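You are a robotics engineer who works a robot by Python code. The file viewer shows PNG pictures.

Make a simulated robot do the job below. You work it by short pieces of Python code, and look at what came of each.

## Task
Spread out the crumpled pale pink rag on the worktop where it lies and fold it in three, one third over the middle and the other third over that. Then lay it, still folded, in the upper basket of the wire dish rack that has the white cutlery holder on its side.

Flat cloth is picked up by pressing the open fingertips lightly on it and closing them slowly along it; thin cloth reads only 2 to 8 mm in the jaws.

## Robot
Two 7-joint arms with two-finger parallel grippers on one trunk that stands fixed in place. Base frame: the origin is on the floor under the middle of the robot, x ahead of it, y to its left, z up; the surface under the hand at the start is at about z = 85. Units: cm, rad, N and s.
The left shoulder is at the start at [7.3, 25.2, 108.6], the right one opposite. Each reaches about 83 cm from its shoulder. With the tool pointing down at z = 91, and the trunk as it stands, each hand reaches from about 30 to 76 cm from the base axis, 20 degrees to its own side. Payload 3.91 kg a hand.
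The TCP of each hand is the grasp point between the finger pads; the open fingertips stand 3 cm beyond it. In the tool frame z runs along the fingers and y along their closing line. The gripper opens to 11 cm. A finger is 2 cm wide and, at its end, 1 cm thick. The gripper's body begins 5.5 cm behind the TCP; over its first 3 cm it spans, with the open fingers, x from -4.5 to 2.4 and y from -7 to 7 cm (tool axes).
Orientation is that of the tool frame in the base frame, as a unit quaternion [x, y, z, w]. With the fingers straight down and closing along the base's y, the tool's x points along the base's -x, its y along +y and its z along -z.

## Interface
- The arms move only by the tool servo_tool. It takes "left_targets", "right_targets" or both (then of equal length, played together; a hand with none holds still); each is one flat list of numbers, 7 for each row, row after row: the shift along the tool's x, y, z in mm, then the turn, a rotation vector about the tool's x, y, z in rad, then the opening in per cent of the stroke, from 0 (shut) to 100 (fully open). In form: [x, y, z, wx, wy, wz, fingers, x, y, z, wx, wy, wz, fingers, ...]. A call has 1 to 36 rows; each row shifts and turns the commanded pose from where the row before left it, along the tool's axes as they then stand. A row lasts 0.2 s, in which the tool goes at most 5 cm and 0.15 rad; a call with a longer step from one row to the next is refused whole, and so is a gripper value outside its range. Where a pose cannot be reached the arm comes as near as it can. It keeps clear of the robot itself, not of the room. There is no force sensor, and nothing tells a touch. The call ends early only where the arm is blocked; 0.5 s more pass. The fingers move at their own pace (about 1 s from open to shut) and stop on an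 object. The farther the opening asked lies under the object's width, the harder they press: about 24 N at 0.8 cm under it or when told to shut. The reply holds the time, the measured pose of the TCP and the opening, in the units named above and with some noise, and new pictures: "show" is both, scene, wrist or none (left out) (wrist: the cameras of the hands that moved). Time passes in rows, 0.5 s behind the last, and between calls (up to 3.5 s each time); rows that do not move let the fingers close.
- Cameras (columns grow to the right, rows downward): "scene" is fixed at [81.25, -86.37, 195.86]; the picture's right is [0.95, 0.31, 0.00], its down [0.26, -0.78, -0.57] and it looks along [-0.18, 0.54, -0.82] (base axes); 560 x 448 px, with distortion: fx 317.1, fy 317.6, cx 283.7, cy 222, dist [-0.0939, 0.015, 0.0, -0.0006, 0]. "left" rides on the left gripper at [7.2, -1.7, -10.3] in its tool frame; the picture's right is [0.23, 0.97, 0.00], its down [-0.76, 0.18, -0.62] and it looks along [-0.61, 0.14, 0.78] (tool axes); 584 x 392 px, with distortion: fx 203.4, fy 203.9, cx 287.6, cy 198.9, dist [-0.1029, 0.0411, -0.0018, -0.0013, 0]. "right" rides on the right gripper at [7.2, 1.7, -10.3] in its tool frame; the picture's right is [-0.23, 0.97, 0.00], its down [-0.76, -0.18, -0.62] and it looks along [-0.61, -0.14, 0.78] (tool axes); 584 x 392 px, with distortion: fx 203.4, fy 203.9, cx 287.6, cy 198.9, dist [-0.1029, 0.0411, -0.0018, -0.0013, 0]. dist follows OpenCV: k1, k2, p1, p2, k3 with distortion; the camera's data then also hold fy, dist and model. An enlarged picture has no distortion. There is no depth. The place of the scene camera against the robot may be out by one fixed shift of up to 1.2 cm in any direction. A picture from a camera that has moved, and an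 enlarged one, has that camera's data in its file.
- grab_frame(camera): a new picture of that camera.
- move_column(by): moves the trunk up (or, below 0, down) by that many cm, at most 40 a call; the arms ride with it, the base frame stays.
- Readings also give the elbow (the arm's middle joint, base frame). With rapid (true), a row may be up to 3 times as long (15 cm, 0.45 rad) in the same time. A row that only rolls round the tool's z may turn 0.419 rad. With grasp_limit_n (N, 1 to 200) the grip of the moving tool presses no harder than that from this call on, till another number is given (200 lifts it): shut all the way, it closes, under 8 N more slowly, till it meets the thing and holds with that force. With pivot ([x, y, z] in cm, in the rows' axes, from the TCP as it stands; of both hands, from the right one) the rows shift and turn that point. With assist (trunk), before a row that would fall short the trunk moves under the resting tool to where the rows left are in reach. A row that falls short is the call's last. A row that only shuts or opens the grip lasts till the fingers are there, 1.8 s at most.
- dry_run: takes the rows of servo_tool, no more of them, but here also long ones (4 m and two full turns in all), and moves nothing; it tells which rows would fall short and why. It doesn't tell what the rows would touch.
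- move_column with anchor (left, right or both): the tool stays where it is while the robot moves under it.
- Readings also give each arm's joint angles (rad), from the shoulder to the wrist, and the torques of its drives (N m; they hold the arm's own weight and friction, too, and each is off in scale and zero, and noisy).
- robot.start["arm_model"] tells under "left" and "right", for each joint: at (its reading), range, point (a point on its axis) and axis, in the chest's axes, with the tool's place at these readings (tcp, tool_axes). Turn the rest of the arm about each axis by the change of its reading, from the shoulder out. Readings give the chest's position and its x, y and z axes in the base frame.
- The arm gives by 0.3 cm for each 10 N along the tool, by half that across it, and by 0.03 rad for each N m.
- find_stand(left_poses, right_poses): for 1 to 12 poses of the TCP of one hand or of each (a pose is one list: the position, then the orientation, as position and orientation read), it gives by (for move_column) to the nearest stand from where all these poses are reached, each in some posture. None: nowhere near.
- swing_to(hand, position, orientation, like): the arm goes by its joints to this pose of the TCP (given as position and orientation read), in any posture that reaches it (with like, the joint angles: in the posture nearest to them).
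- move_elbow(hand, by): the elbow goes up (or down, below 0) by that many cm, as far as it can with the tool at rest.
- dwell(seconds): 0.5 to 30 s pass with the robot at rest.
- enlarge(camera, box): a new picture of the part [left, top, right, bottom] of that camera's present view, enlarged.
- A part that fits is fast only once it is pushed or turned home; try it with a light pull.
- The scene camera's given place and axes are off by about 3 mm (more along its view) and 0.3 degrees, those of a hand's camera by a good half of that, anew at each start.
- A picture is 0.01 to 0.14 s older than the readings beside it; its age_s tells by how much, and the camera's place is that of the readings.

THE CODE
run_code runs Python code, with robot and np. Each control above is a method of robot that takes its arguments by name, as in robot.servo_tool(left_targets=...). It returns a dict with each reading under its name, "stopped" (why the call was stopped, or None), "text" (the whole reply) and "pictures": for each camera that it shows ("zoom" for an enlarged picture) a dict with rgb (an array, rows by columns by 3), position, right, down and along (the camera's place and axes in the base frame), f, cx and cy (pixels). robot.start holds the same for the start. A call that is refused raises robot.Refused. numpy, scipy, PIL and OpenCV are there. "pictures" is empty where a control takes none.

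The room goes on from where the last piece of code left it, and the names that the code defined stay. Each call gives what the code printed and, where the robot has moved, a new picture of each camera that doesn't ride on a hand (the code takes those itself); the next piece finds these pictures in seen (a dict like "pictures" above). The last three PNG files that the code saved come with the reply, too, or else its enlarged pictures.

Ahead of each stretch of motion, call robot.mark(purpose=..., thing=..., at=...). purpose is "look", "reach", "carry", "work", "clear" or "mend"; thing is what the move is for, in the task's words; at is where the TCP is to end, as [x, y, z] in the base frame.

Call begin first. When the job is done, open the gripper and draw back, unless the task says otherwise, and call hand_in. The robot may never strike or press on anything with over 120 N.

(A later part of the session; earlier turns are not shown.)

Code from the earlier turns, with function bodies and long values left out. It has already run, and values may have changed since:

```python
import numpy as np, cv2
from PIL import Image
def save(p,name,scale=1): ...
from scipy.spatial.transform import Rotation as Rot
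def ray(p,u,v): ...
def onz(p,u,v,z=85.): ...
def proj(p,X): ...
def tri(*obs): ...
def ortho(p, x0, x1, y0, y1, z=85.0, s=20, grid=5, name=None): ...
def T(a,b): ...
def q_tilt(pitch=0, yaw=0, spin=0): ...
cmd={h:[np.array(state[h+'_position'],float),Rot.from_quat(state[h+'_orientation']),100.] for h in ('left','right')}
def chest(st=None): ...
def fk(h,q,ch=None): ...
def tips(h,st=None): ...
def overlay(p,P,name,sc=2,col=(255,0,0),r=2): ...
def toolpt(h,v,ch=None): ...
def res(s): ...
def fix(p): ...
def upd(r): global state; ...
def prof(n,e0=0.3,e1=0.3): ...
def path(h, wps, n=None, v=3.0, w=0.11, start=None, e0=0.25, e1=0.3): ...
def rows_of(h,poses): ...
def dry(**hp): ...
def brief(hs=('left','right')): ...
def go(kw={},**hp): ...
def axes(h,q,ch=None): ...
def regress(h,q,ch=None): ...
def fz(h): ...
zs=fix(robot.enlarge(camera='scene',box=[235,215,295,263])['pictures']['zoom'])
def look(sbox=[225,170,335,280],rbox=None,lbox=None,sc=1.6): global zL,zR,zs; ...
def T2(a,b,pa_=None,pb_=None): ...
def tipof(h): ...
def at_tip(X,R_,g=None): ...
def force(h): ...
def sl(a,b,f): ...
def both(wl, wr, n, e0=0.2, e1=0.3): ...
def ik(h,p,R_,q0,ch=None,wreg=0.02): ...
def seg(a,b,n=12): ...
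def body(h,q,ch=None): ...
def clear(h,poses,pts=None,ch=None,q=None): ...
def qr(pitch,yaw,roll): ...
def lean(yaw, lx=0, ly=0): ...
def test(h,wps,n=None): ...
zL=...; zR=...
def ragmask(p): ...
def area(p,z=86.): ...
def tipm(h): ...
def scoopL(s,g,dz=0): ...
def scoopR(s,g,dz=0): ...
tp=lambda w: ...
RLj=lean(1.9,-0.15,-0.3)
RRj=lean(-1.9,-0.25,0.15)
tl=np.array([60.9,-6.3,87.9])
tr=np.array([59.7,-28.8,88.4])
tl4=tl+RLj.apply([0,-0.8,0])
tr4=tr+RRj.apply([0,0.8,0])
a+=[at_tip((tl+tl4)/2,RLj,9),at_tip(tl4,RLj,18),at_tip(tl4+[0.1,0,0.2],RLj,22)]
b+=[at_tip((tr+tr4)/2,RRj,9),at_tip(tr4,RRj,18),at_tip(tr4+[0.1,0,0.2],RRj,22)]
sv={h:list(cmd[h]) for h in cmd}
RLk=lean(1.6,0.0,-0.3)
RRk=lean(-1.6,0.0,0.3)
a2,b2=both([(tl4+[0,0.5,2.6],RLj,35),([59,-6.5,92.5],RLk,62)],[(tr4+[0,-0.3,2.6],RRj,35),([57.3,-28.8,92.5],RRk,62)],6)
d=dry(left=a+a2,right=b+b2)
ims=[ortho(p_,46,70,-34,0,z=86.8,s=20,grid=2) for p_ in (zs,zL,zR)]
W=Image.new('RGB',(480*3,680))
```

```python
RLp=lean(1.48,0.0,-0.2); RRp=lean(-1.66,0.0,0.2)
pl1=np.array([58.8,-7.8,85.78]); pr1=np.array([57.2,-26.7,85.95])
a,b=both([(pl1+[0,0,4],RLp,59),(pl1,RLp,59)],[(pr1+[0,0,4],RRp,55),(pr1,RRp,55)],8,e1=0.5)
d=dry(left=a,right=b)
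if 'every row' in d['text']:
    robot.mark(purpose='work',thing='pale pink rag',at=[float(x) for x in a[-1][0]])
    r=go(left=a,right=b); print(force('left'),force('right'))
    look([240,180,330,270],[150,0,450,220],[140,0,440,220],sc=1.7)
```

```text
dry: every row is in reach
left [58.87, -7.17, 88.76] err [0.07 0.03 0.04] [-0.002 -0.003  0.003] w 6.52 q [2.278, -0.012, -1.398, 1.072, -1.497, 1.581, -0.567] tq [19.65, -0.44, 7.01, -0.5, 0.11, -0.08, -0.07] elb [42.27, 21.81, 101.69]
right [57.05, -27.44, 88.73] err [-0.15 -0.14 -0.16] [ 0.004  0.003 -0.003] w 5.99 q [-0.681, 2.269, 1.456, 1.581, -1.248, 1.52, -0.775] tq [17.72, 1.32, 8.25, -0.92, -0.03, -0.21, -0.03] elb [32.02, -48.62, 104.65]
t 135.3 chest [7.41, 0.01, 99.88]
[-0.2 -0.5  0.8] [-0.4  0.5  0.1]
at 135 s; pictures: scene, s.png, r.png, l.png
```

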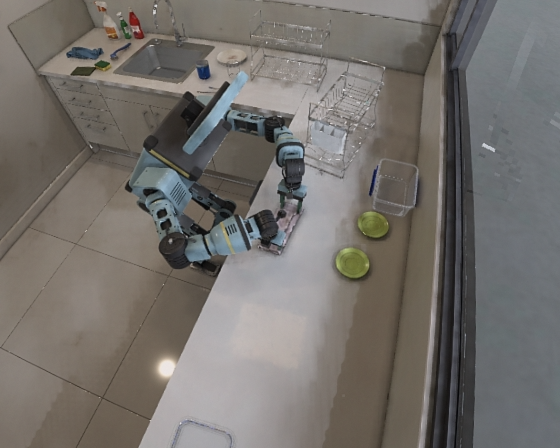

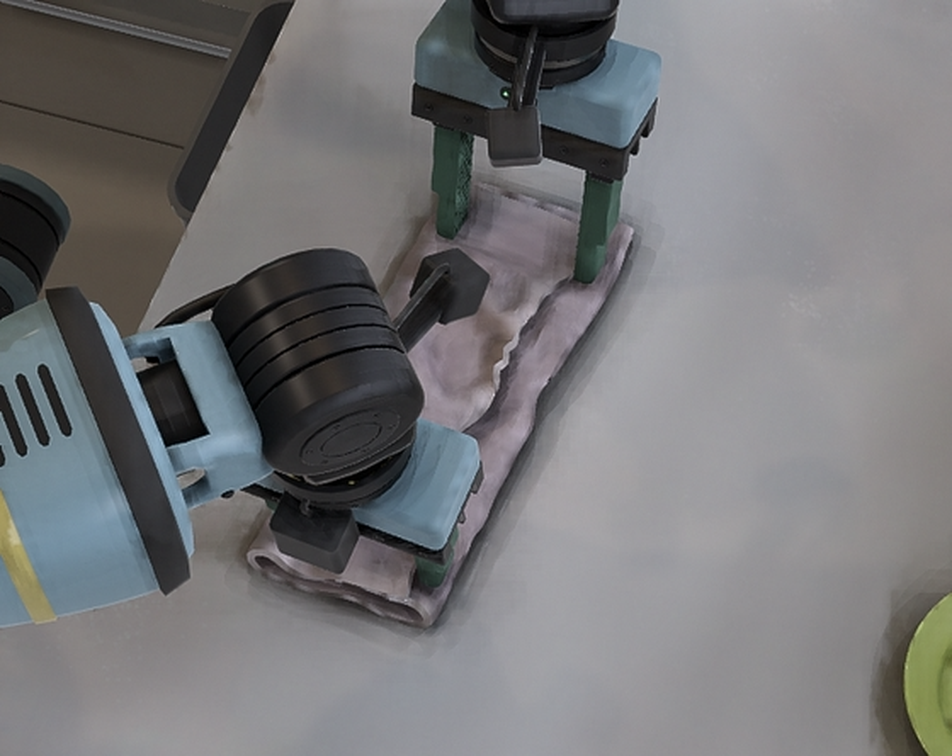

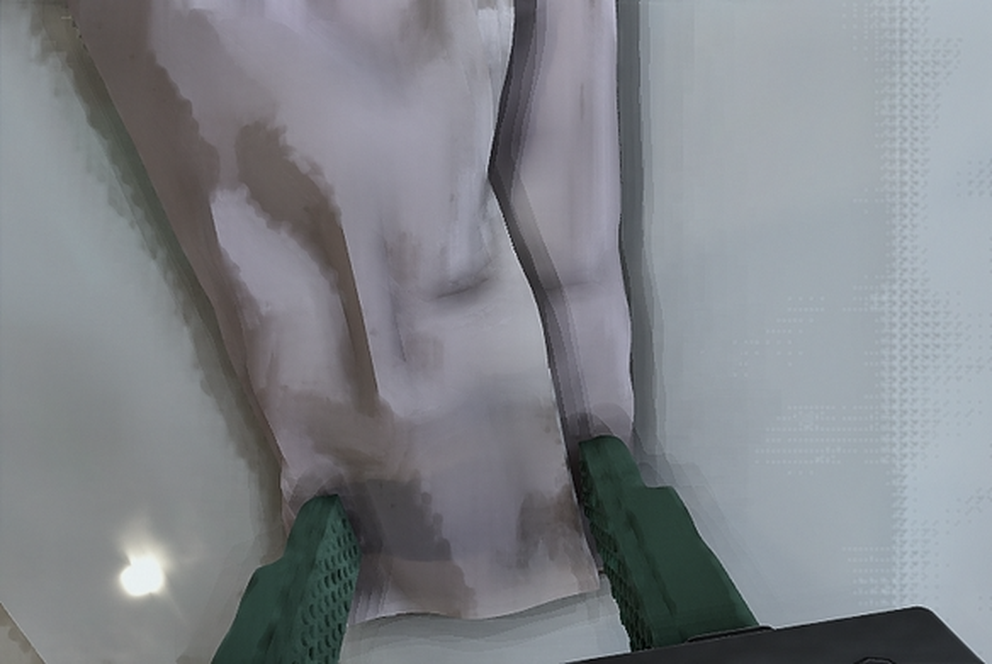

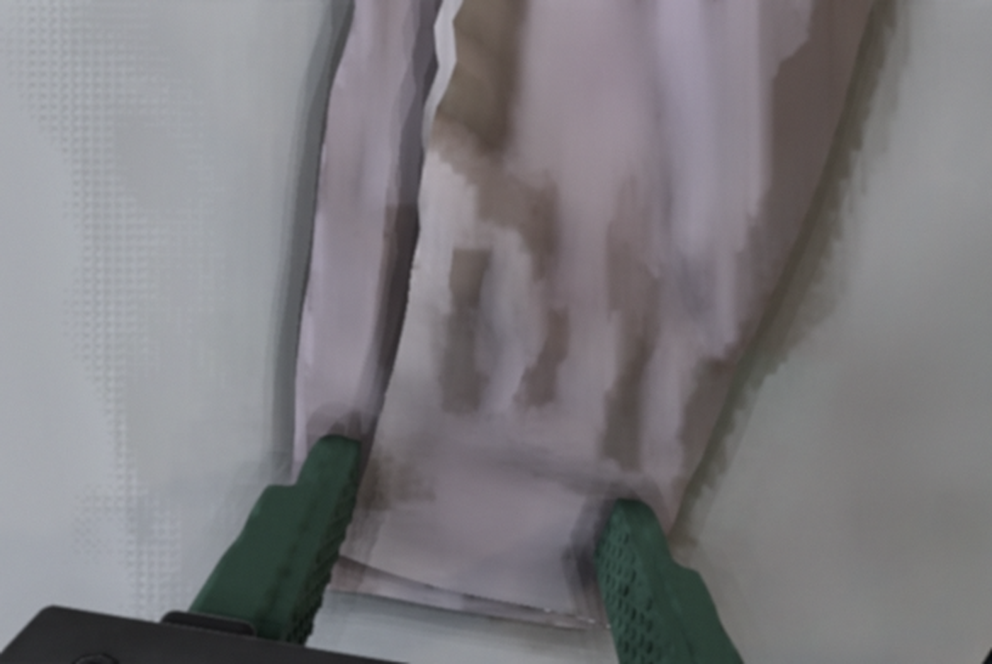

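```python
RLq=lean(1.48,0.0,-0.48); RRq=lean(-1.66,0.0,0.48)
pl2=np.array([58.3,-13.0,86.0]); pr2=np.array([57.6,-21.8,86.15])
a,b=both([(pl1+[0,-0.3,3.0],RLp,59),((pl1+pl2)/2+[0,0,4.6],sl(RLp,RLq,.6),60),(pl2+[0,0.3,3.2],RLq,60),(pl2,RLq,60)],
         [(pr1+[0,0.3,3.0],RRp,55),((pr1+pr2)/2+[0,0,4.6],sl(RRp,RRq,.6),57),(pr2+[0,-0.3,3.2],RRq,57),(pr2,RRq,57)],11,e1=0.35)
d=dry(left=a,right=b); print(clear('left',a))
if 'every row' in d['text']:
    robot.mark(purpose='work',thing='pale pink rag',at=[float(x) for x in a[-1][0]])
    r=go(left=a,right=b); print(force('left'),force('right'))
    look([240,180,330,270],[150,0,450,220],[140,0,440,220],sc=1.7)
```

```text
dry: every row is in reach
([(0.0, 6.6), (0.0, 6.7), (0.0, 6.7), (0.0, 6.4), (0.0, 6.3), (0.0, 6.2), (0.0, 6.5), (0.0, 6.4), (0.0, 6.5), (0.0, 6.6), (0.0, 6.6)], array([ 2.19,  0.01, -1.31,  1.14, -1.49,  1.37, -0.55]))
left [58.34, -11.7, 88.74] err [ 0.04 -0.09  0.08] [-0.004 -0.001  0.002] w 6.52 q [2.187, 0.009, -1.304, 1.133, -1.487, 1.374, -0.555] tq [19.34, -0.96, 7.33, 0.55, 0.06, -0.54, -0.06] elb [42.09, 22.61, 99.29]
right [57.57, -23.19, 88.69] err [-0.03 -0.   -0.12] [-0.002 -0.002  0.003] w 6.21 q [-0.78, 2.251, 1.548, 1.578, -1.101, 1.361, -0.806] tq [17.31, 0.85, 8.06, -0.46, 0.18, -0.31, -0.07] elb [32.03, -49.29, 102.09]
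t 138.0 chest [7.39, 0.05, 99.86]
[-0.9  0.4  1.7] [-0.2  0.5  1.4]
at 138 s; pictures: scene, s.png, r.png, l.png
```

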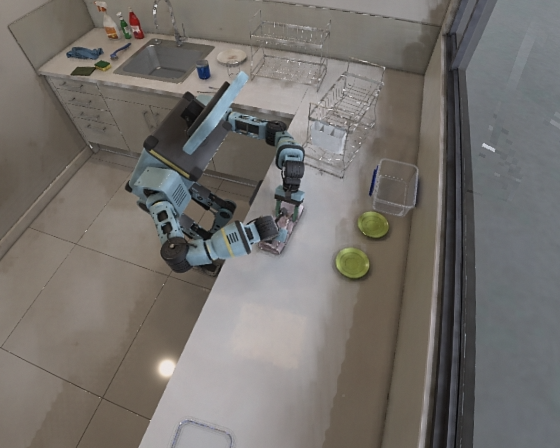

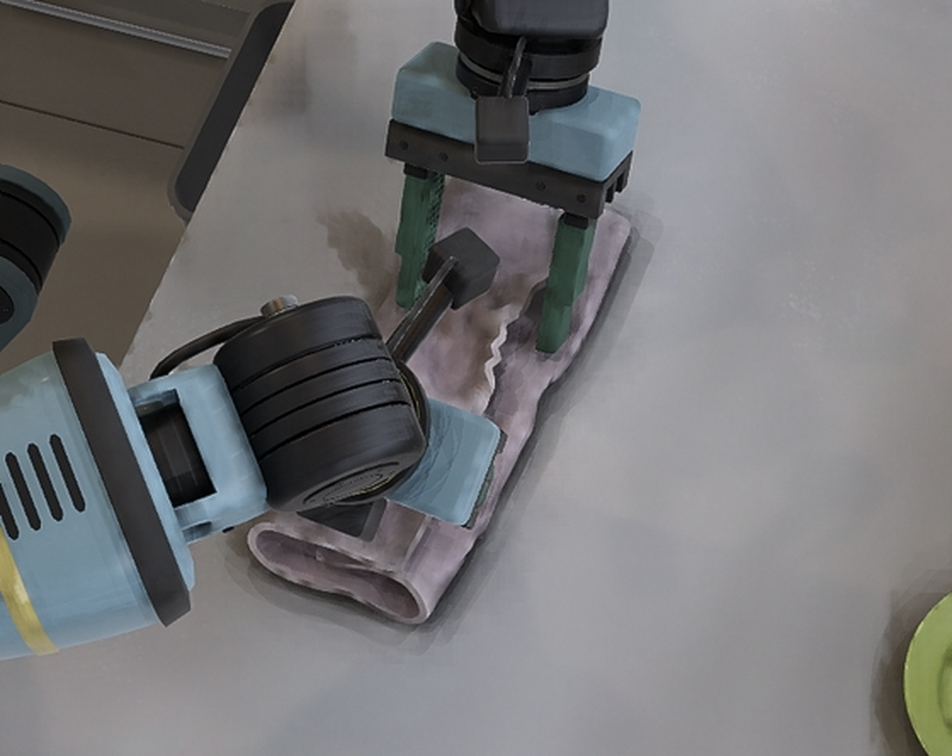

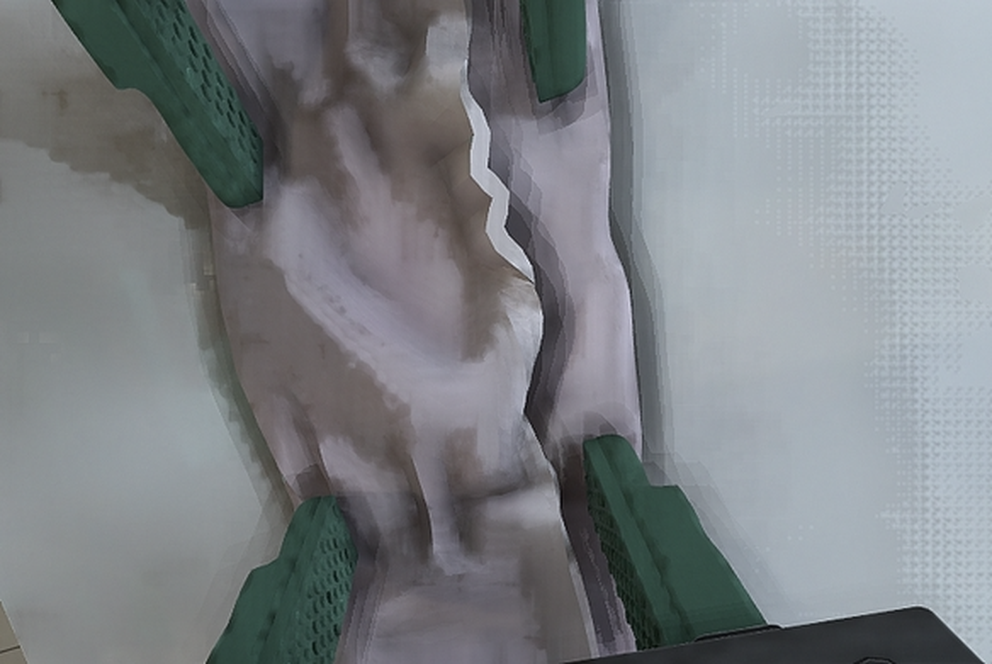

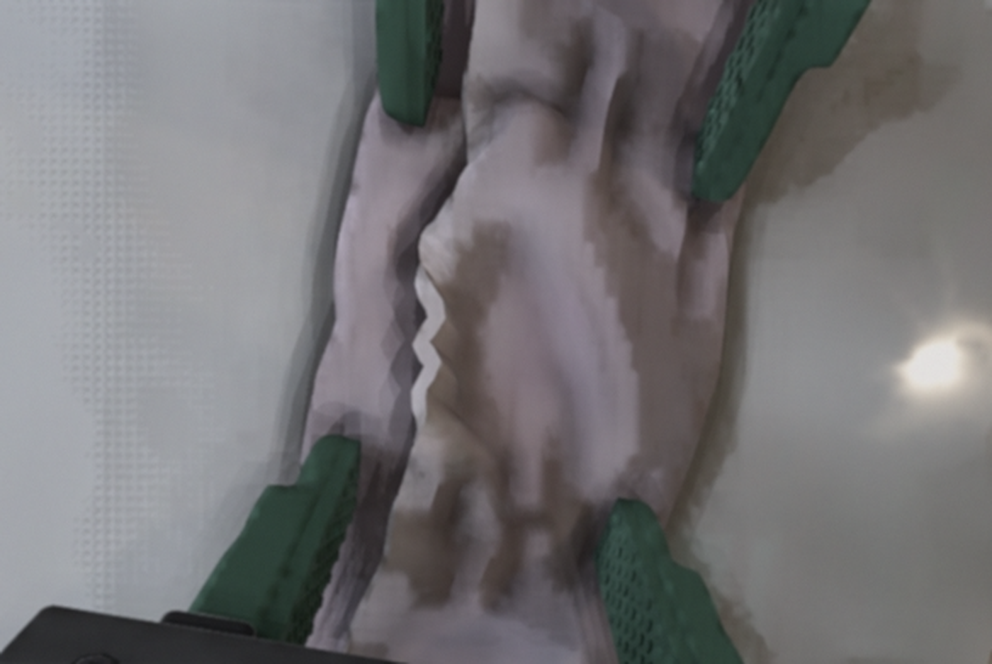

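```python
RLc=lean(1.48,0.13,-0.16); RRo=qr(0.35,-0.7,-0.1)
a,b=both([(pl2+[0,0.5,4.2],RLq,60),([57,-13.5,92.5],sl(RLq,RLc,.4),55),([54.5,-17.0,92.5],RLc,48)],
         [(pr2+[0,-1.5,4.2],RRq,57),([52,-32,96],sl(RRq,RRo,.4),60),([41,-41,101],RRo,70)],13)
d=dry(left=a,right=b)
if 'every row' in d['text']:
    robot.mark(purpose='reach',thing='pale pink rag',at=[float(x) for x in a[-1][0]])
    r=go(left=a,right=b)
    look([240,180,330,270],[],[140,0,440,220],sc=1.7)
    ortho(zs,46,70,-34,0,z=86.8,s=26,grid=2,name='o.png')
```

```text
dry: left hand would fall short: row 10, 11, 12 (row 10: the arm would meet the robot's body; short by 0.5 cm and 0.017 rad; the last pose is in reach with the trunk moved by 10.0 cm; with assist the robot looks for a place from which the rows are in reach)
at 138 s; pictures: scene
```

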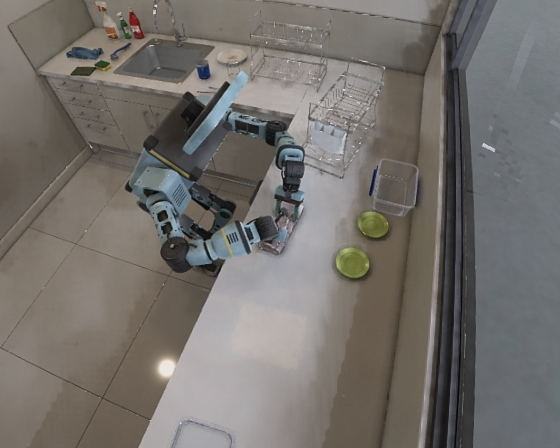

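```python
for lx,ly in [(0.13,-0.24),(0.13,-0.3),(0.18,-0.24),(0.2,-0.3),(0.13,-0.36)]:
    R_=lean(1.48,lx,ly)
    print(lx,ly,test('left',[(pl2+[0,0.5,4.2],RLq,60),([54.5,-16.6,92.0],R_,48),([54.8,-17.4,86],R_,48),([56.7,-17.6,86],R_,0),([55.5,-16.5,92],R_,0)],24))
zk2=fix(robot.enlarge(camera='scene',box=[305,55,390,135])['pictures']['zoom']); save(zk2,'zk.png',2.2)
```

```text
0.13 -0.24 row 20, 21 (row 20: the arm would meet the robot's body; short by 0.5 cm and 0.0 rad; the last pose is in reach with the trunk mov
0.13 -0.3 ok
0.18 -0.24 ok
0.2 -0.3 ok
0.13 -0.36 ok
at 138 s; pictures: scene, zk.png
```

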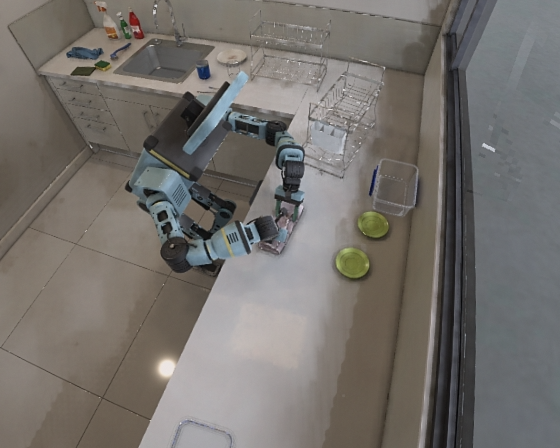

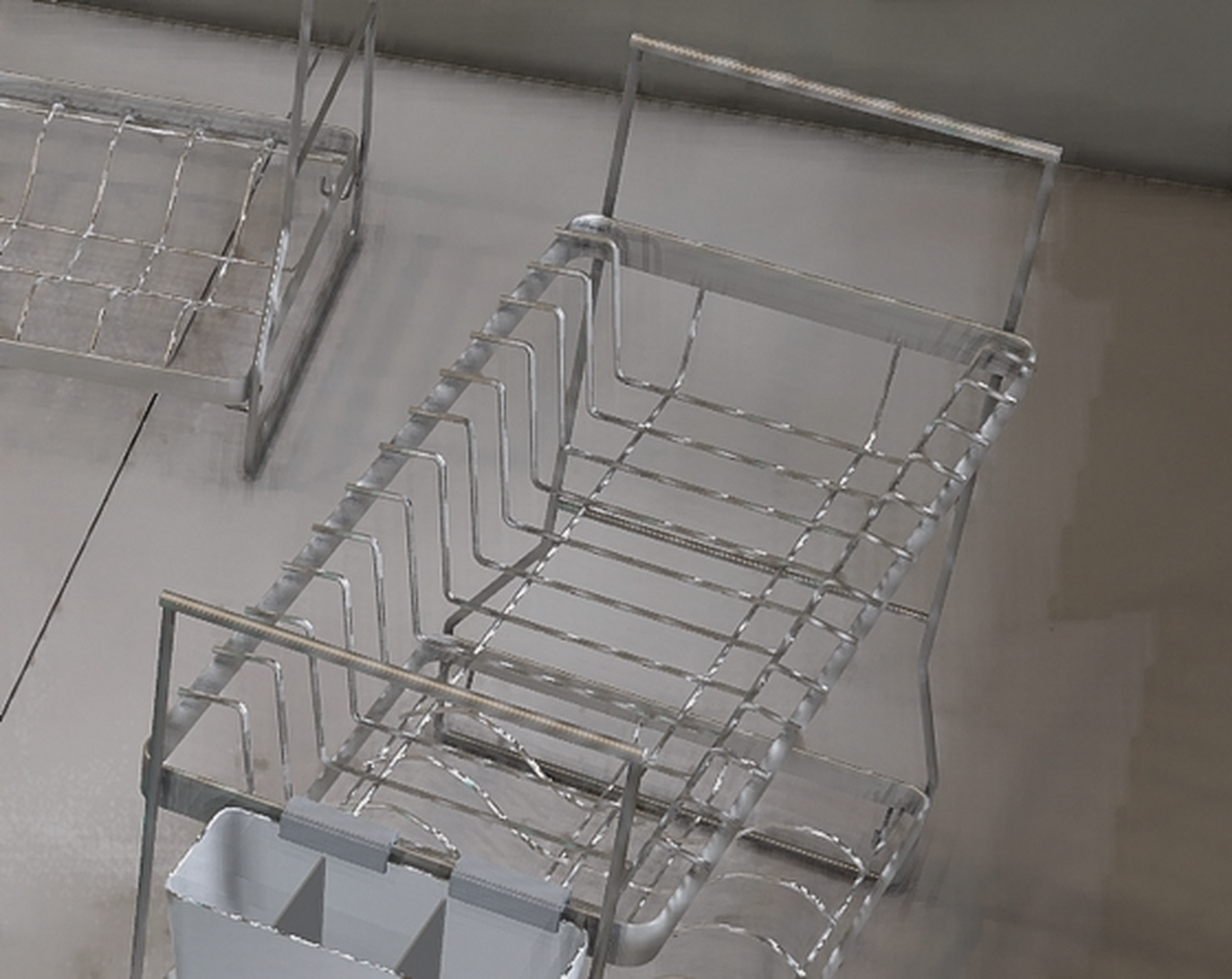

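```python
k=2.2
H=[onz(zk2,u/k,v/k,119.4) for u,v in [(166,600),(641,757),(636,41),(1056,153)]]; print(np.round(H,1))
O=(H[0]+H[1])/2; ax=((H[2]+H[3])/2-O); Lr=np.linalg.norm(ax); ax/=Lr; lat=np.array([ax[1],-ax[0],0]); O[2]=0; print(O,ax,lat,Lr)
def rk(X): X=np.array(X); return np.array([(X-O)@lat,(X-O)@ax,X[2]])
def RK(l,s,z): return O+lat*l+ax*s+[0,0,z]
def onplane(p,u,v,s):
    o,d=ray(p,u,v); t=(s-(o-O)@ax)/(d@ax); return o+d*t
for pts in ([(381,447),(440,458),(453,600),(497,615),(698,680),(742,698),(750,708),(798,728)],[(557,230),(612,243),(620,380),(672,393),(868,450),(968,385),(1012,398)]):
    s0=rk(onz(zk2,pts[0][0]/k,pts[0][1]/k,112.4))[1]
    print([rk(onplane(zk2,u/k,v/k,s0)).round(1).tolist() for u,v in pts])
print([rk(onz(zk2,u/k,v/k,112.4)).round(1).tolist() for u,v in [(181,692),(215,650),(247,608),(283,566),(314,528),(348,486),(412,411),(441,372)]])
```

```text
[[ 57.5  21.4 119.4]
 [ 74.7  18.  119.4]
 [ 65.8  62.9 119.4]
 [ 83.   59.6 119.4]]
[66.1114345  19.70649349  0.        ] [0.19580507 0.98064284 0.        ] [ 0.98064284 -0.19580507  0.        ] 42.366529767914116
[[-9.9, 22.3, 112.4], [-7.4, 22.3, 112.7], [-6.0, 22.3, 106.9], [-4.1, 22.3, 106.9], [4.4, 22.3, 106.9], [6.3, 22.3, 106.7], [6.7, 22.3, 106.4], [8.8, 22.3, 106.2]]
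[[-9.9, 39.9, 112.4], [-7.5, 39.9, 112.5], [-6.1, 39.9, 106.9], [-3.8, 39.9, 107.0], [4.9, 39.9, 107.0], [8.3, 39.9, 110.9], [10.1, 39.9, 110.9]]
[[-9.9, 4.6, 112.4], [-9.9, 7.5, 112.4], [-10.0, 10.4, 112.4], [-9.9, 13.4, 112.4], [-9.9, 16.2, 112.4], [-9.9, 19.3, 112.4], [-9.8, 25.1, 112.4], [-9.9, 28.1, 112.4]]
at 138 s; pictures: none, as the robot has not moved
```

```python
yawK=np.arctan2(ax[1],ax[0])
def RKo(r,ip): return Rot.from_euler('z',yawK-1.5708)*lean(1.5708,r,-ip)
for s_ in (16,18,20):
  for r_,ip in [(0.3,0.25),(0.35,0.25),(0.4,0.2),(0.3,0.12),(0.45,0.25)]:
    R_=RKo(r_,ip); P=[list(at_tip(RK(-1.5,s_,108.5),R_)[0])+list(R_.as_quat()), list(at_tip(RK(-1,s_,116),RKo(r_+0.25,ip))[0])+list(RKo(r_+0.25,ip).as_quat())]
    print(s_,r_,ip,robot.find_stand(left_poses=P)['text'][:60],(RK(-1.5,s_,108.5)-R_.apply([0,0,22])).round(1))
```

```text
16 0.3 0.25 by: 20.0 [ 62.5  42.2 128.8]
16 0.35 0.25 by: 20.0 [ 61.5  42.4 128.5]
16 0.4 0.2 by: 20.0 [ 60.3  41.5 128.3]
16 0.3 0.12 by: 20.0 [ 61.9  39.5 129.4]
16 0.45 0.25 by: 20.0 [ 59.5  42.7 127.6]
18 0.3 0.25 by: None [ 62.9  44.2 128.8]
18 0.35 0.25 by: 20.0 [ 61.9  44.3 128.5]
18 0.4 0.2 by: 20.0 [ 60.7  43.5 128.3]
18 0.3 0.12 by: 20.0 [ 62.3  41.5 129.4]
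18 0.45 0.25 by: 20.0 [ 59.9  44.7 127.6]
20 0.3 0.25 by: None [ 63.3  46.1 128.8]
20 0.35 0.25 by: None [ 62.3  46.3 128.5]
20 0.4 0.2 by: 20.0 [ 61.   45.5 128.3]
20 0.3 0.12 by: None [ 62.7  43.4 129.4]
20 0.45 0.25 by: 20.0 [ 60.3  46.6 127.6]
at 138 s; pictures: scene
```

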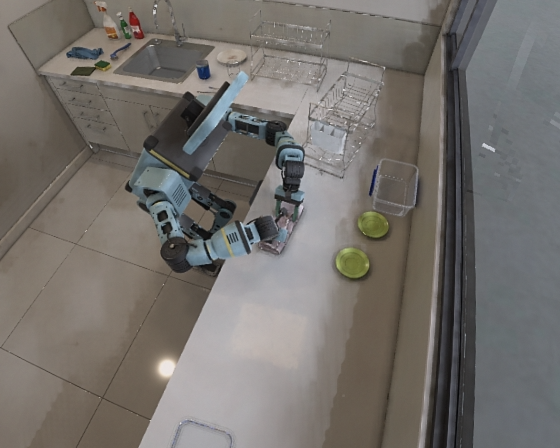

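```python
RLc=lean(1.48,0.17,-0.26)
a,b=both([(pl2+[0,0.5,4.2],RLq,60),([56.8,-13.8,92.0],sl(RLq,RLc,.4),55),([54.3,-16.4,92.0],RLc,48)],
         [(pr2+[0,-1.5,4.2],RRq,57),([52,-32,96],sl(RRq,RRo,.4),60),([41,-41,101],RRo,70)],13)
d=dry(left=a,right=b)
if 'every row' in d['text']:
    robot.mark(purpose='reach',thing='pale pink rag',at=[float(x) for x in a[-1][0]])
    r=go(left=a,right=b)
    look([240,180,330,270],None,[140,0,440,220],sc=1.7)
    ortho(zs,46,70,-34,0,z=86.8,s=26,grid=2,name='o.png')
```

```text
dry: every row is in reach
left [53.9, -15.66, 94.89] err [ 0.1  -0.03  0.03] [-0.     0.001  0.005] w 5.35 q [2.412, -0.143, -1.384, 1.159, -1.545, 1.501, -0.339] tq [17.8, 1.21, 8.23, -0.59, -0.02, -0.49, -0.06] elb [40.84, 17.64, 105.72]
right [39.99, -40.61, 103.59] err [-0.03 -0.04 -0.21] [0.004 0.008 0.001] w 7.71 q [-0.169, 1.775, 1.546, 2.138, -1.377, 1.963, -1.702] tq [9.01, 7.81, 6.27, -2.84, -0.41, -0.17, -0.01] elb [16.25, -57.29, 105.15]
t 141.2 chest [7.46, -0.05, 99.96]
at 141 s; pictures: scene, s.png, l.png, o.png
```

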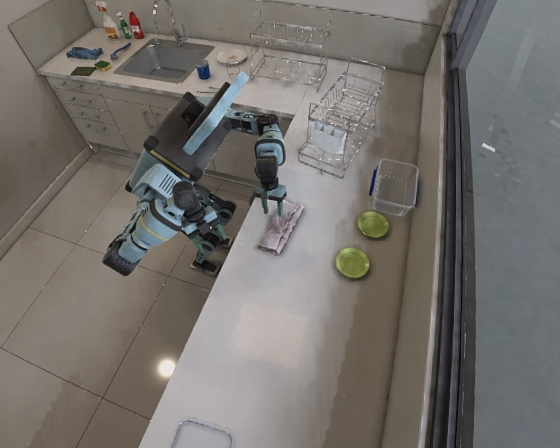

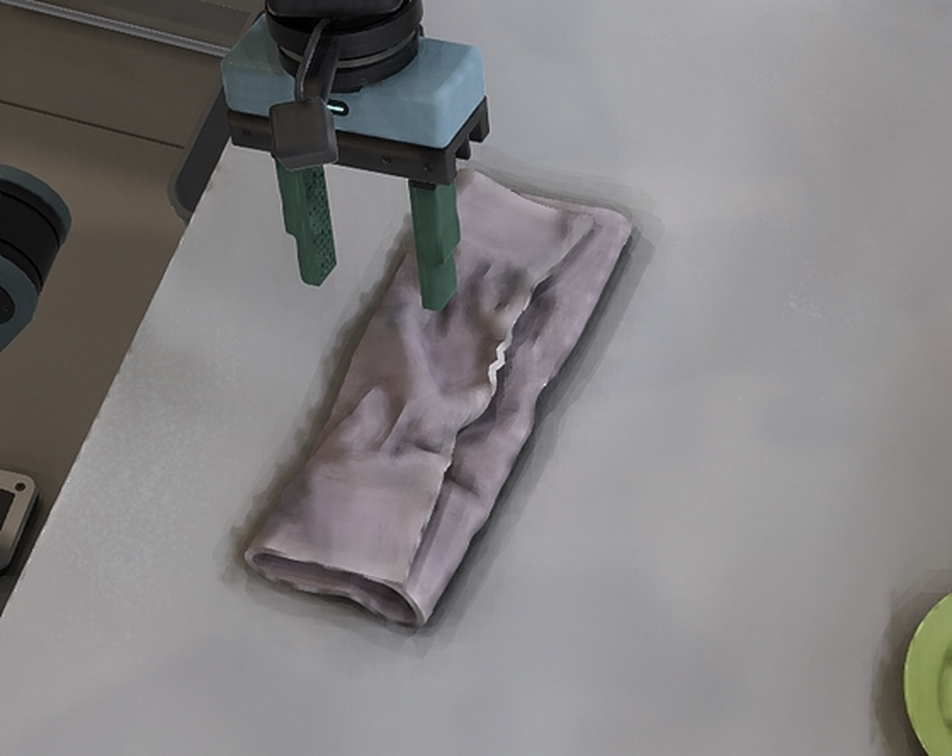

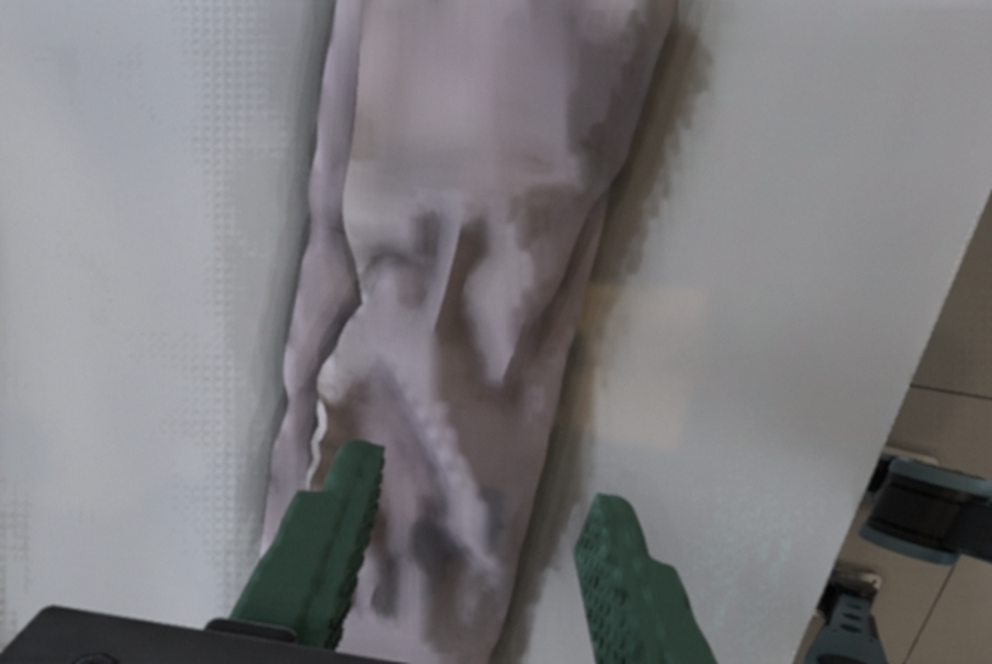

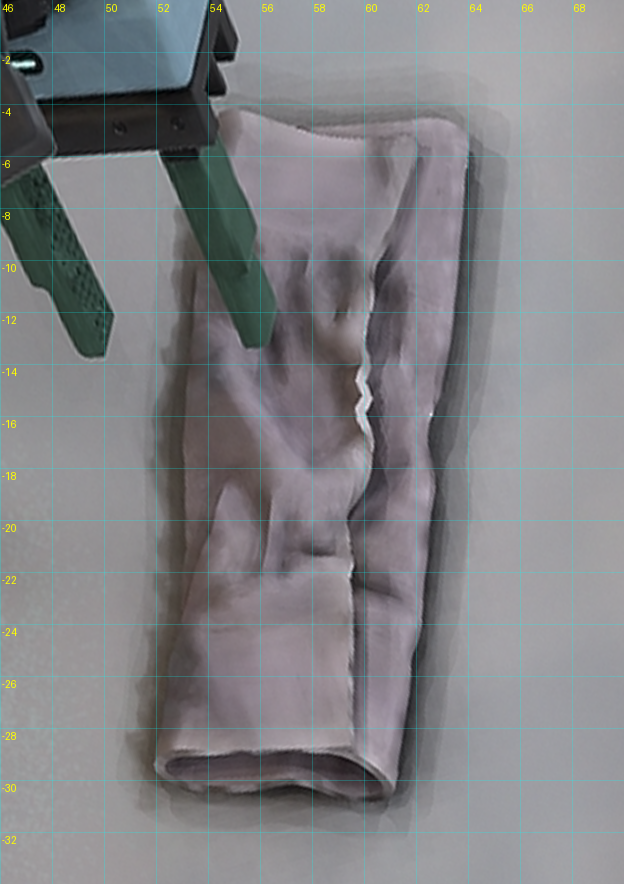

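```python
def RG(o): return lean(1.58,o,-0.31)
innerP=np.array([56.7,-17.7,85.78])   # middle of the inner finger's tip edge
def pinch(o,g,dz=0,dx=0):
    R_=RG(o); return at_tip(innerP+[dx,0,dz]+R_.apply([0,g*0.055,0]),R_,g)
print(RG(0.1).as_matrix().round(2))
a=path('left',[pinch(0.12,43,3.2,-0.2),pinch(0.1,41)],n=6,e1=0.5)
a+=[pinch(0.11,35),pinch(0.13,29),pinch(0.17,23),pinch(0.22,17),pinch(0.27,12)]
last=pinch(0.3,9,0.03); a+=[(last[0],last[1],4),(last[0]+[0,0,0.01],last[1],0)]
d=dry(left=a)
if 'every row' in d['text']:
    robot.mark(purpose='reach',thing='pale pink rag',at=[float(x) for x in a[-1][0]])
    r=go(left=a); print(force('left'))
    look([240,180,330,270],None,[140,0,440,220],sc=1.7)
```

```text
[[-0.01 -1.    0.1 ]
 [-0.95 -0.02 -0.3 ]
 [ 0.31 -0.1  -0.95]]
dry: every row is in reach
left [55.31, -16.91, 88.41] err [-0.04 -0.08  0.01] [-0.003 -0.003  0.003] w 0.87 q [2.316, -0.117, -1.487, 1.267, -1.726, 1.314, -0.155] tq [17.41, 0.77, 7.54, -1.27, -0.19, -0.27, -0.06] elb [41.41, 17.9, 102.33]
t 144.3 chest [7.44, -0.05, 99.96]
[-0.5 -0.4  1.8]
at 144 s; pictures: scene, s.png, l.png
```

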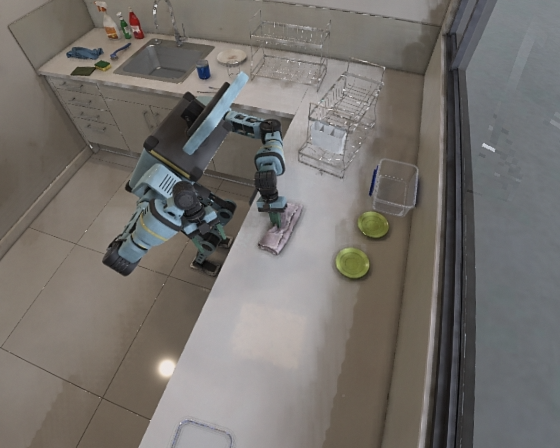

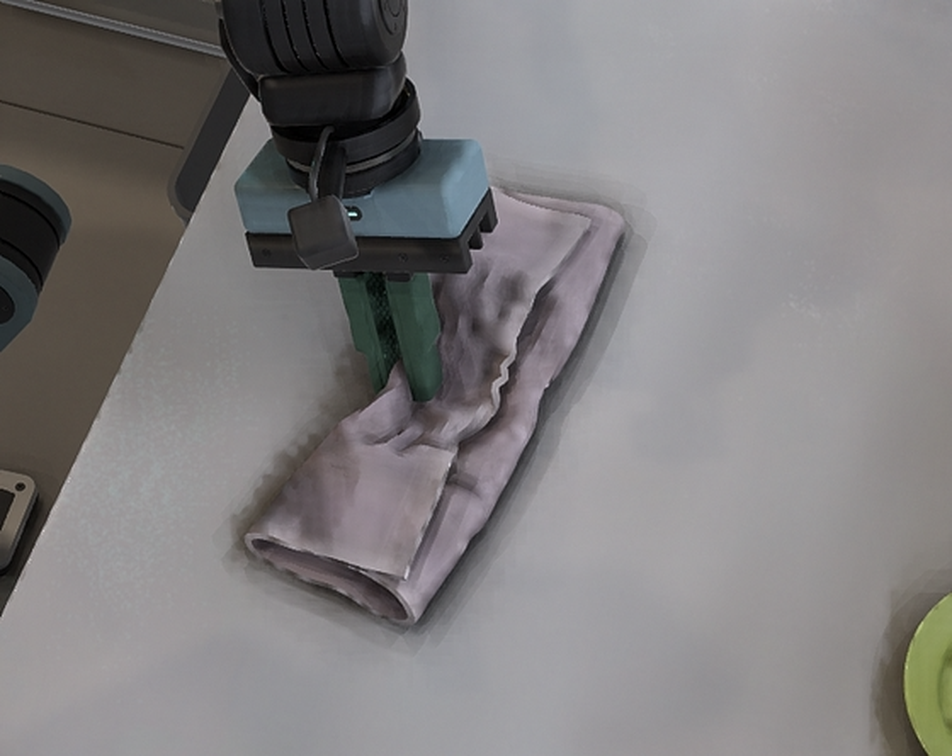

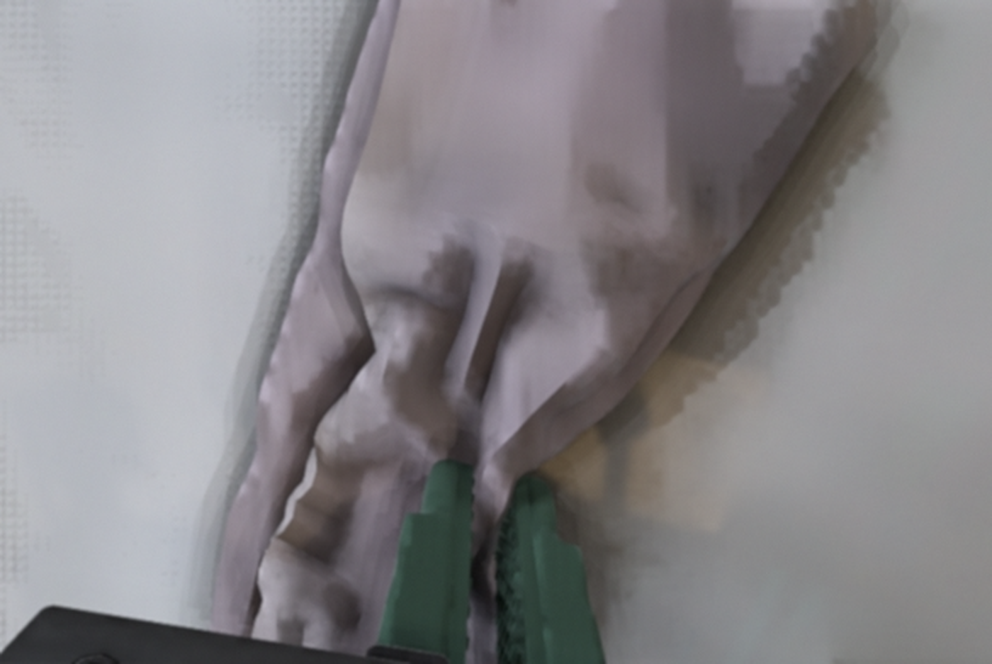

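```python
t0=tipof('left')
R1=lean(1.58,0.85,-0.3)
print(R1.as_matrix().round(2))
a=path('left',[at_tip(t0+[0.1,0.2,3],lean(1.58,0.5,-0.31),0),at_tip([56,-15,96],R1,0)],n=11)
d=dry(left=a)
if 'every row' in d['text']:
    robot.mark(purpose='carry',thing='pale pink rag',at=[float(x) for x in at_tip(RK(-1.5,17,108.5),RKo(0.38,0.22))[0]])
    r=go(left=a)
    look([235,170,325,260],[250,40,584,260],[],sc=1.7)
```

```text
[[-0.11 -0.66  0.74]
 [-0.96 -0.13 -0.26]
 [ 0.27 -0.74 -0.62]]
dry: every row is in reach
left [53.77, -14.19, 97.92] err [-0.01  0.03  0.06] [-0.007  0.005  0.004] w 0.76 q [2.55, -0.014, -1.574, 1.67, -2.117, 1.356, 0.229] tq [16.16, 1.81, 8.73, -3.0, -0.76, -0.19, -0.09] elb [40.34, 21.93, 109.99]
t 146.8 chest [7.36, -0.04, 99.92]
at 148 s; pictures: scene, s.png, r.png, l.png
```

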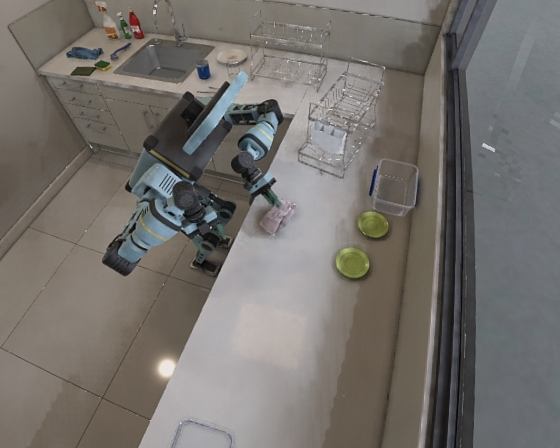

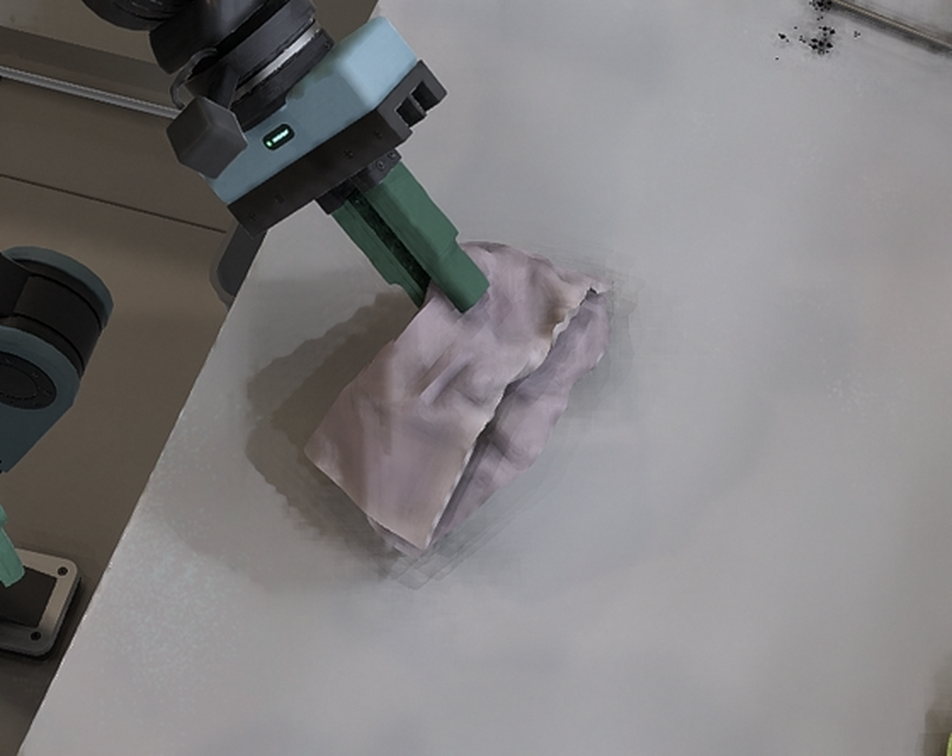

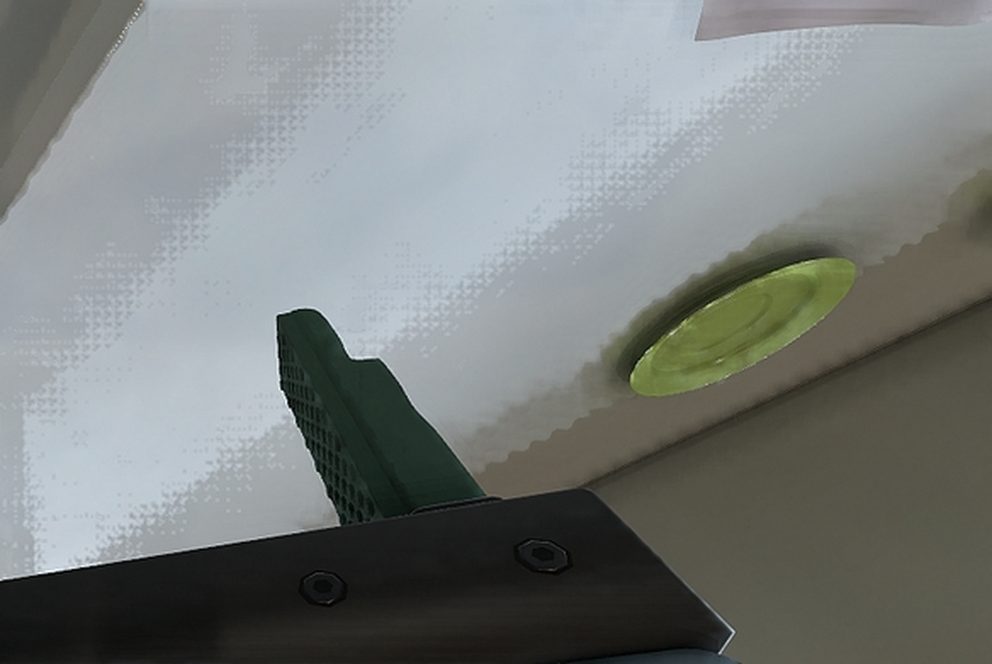

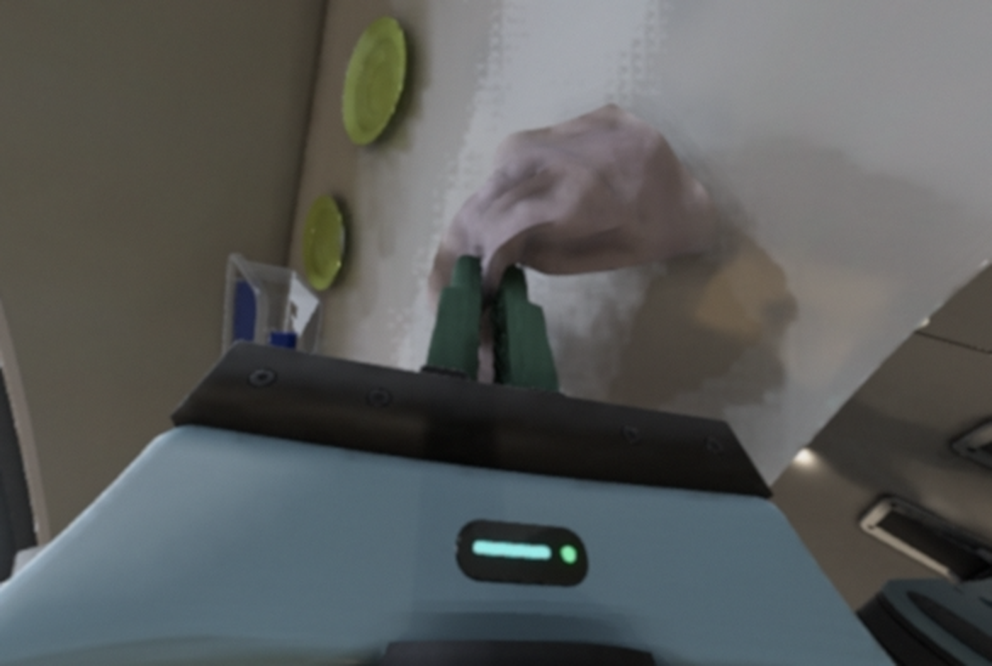

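```python
look([252,190,308,245],[400,0,584,90],[220,40,450,200],sc=1.7)
```

```text
at 148 s; pictures: s.png, r.png, l.png
```

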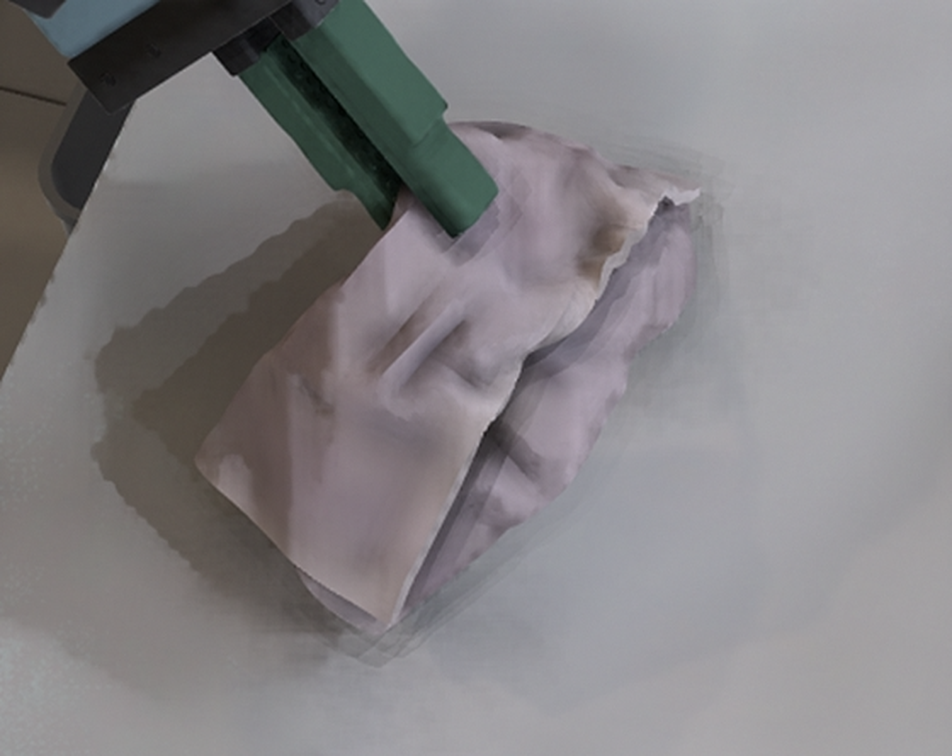

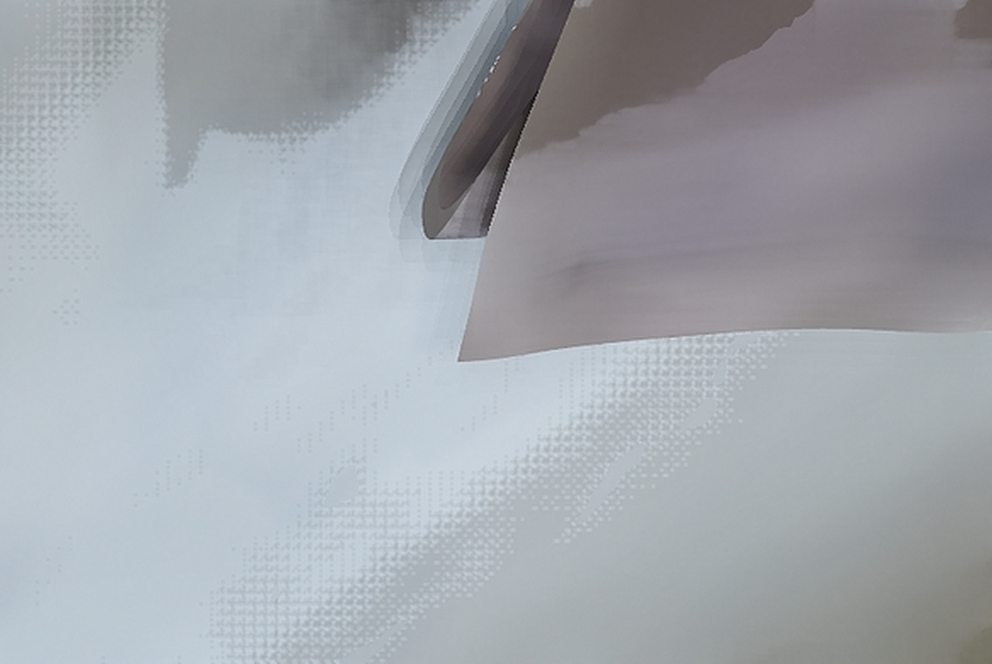

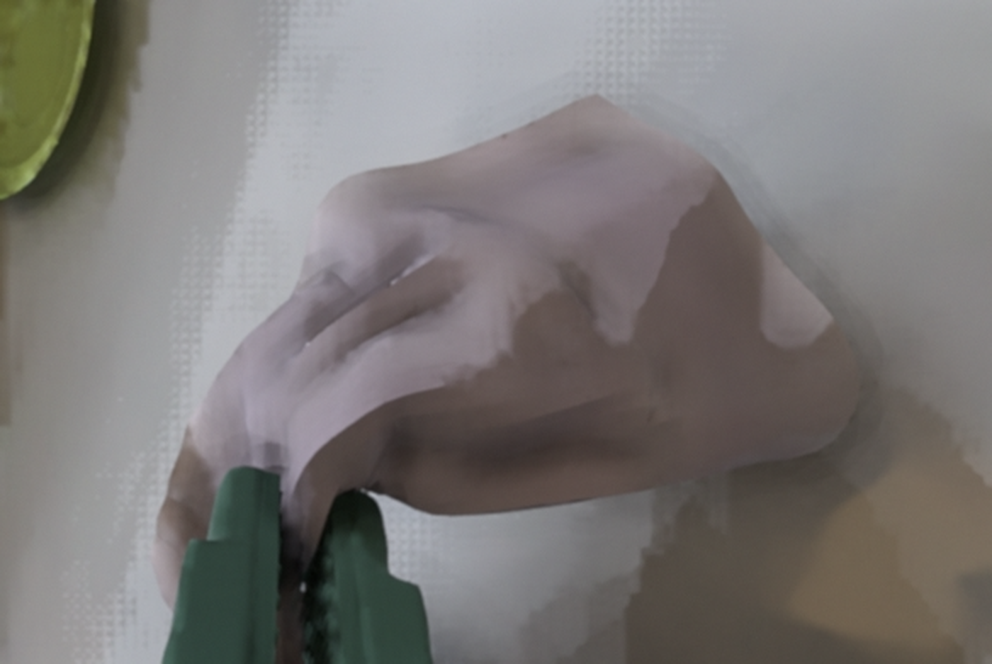

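```python
k=1.7
print('top corner',T2((392,625),(459,361),zs,zR),T2((392,625),(598,96),zs,zL))
print('inner loop',T2((378,633),(428,232),zs,zR))
print('near corner',T2((196,462),(860,385),zs,zL),T2((200,470),(835,320),zs,zL))
print('mid far',T2((500,412),(330,195),zs,zL))
print('+y corner',[onz(zs,698/k,190/k,z).round(1) for z in (87,89,91,93)])
print('far edge',[onz(zs,625/k,385/k,z).round(1) for z in (87,89,91,93)])
```

```text
top corner (array([ 57.27, -24.71,  90.  ]), array([0.02, 0.02])) (array([ 57.22, -24.65,  89.88]), array([0.04, 0.04]))
inner loop (array([ 56.45, -23.75,  87.71]), array([0.01, 0.01]))
near corner (array([ 49.87, -20.79,  89.48]), array([0.03, 0.03])) (array([ 50.47, -21.57,  90.49]), array([0.14, 0.14]))
mid far (array([ 58.9 , -20.43,  95.14]), array([0.31, 0.31]))
+y corner [array([60.5, -4.8, 87. ]), array([60.9, -6.3, 89. ]), array([61.3, -7.8, 91. ]), array([61.7, -9.3, 93. ])]
far edge [array([ 60.5, -12.6,  87. ]), array([ 60.9, -14. ,  89. ]), array([ 61.3, -15.3,  91. ]), array([ 61.7, -16.7,  93. ])]
at 148 s; pictures: none, as the robot has not moved
```

```python
R2=RKo(0.33,0.22)
print(R2.as_matrix().round(2))
a=path('left',[at_tip([54,-6,106],R2,0)],n=10)
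d=dry(left=a); print(clear('left',a))
if 'every row' in d['text']:
    r=go(left=a)
    look([240,150,320,230],[300,0,584,190],[170,0,470,220],sc=1.7)
```

```text
[[-0.23 -0.93  0.27]
 [-0.95  0.15 -0.27]
 [ 0.21 -0.32 -0.92]]
dry: every row is in reach
([(0.0, 11.6), (0.0, 11.6), (0.0, 11.6), (0.0, 11.4), (0.0, 11.4), (0.0, 11.2), (0.0, 10.9), (0.0, 10.7), (0.0, 10.5), (0.0, 10.4)], array([ 2.62,  0.12, -1.27,  1.34, -1.43,  1.64, -0.47]))
left [53.37, -5.24, 108.83] err [ 0.19 -0.06  0.06] [-0.005  0.003  0.003] w 0.74 q [2.627, 0.124, -1.283, 1.326, -1.415, 1.635, -0.48] tq [17.27, 0.66, 7.38, -2.65, -0.09, -0.51, 0.01] elb [38.95, 26.5, 113.13]
t 150.2 chest [7.35, -0.04, 99.92]
at 151 s; pictures: scene, s.png, r.png, l.png
```

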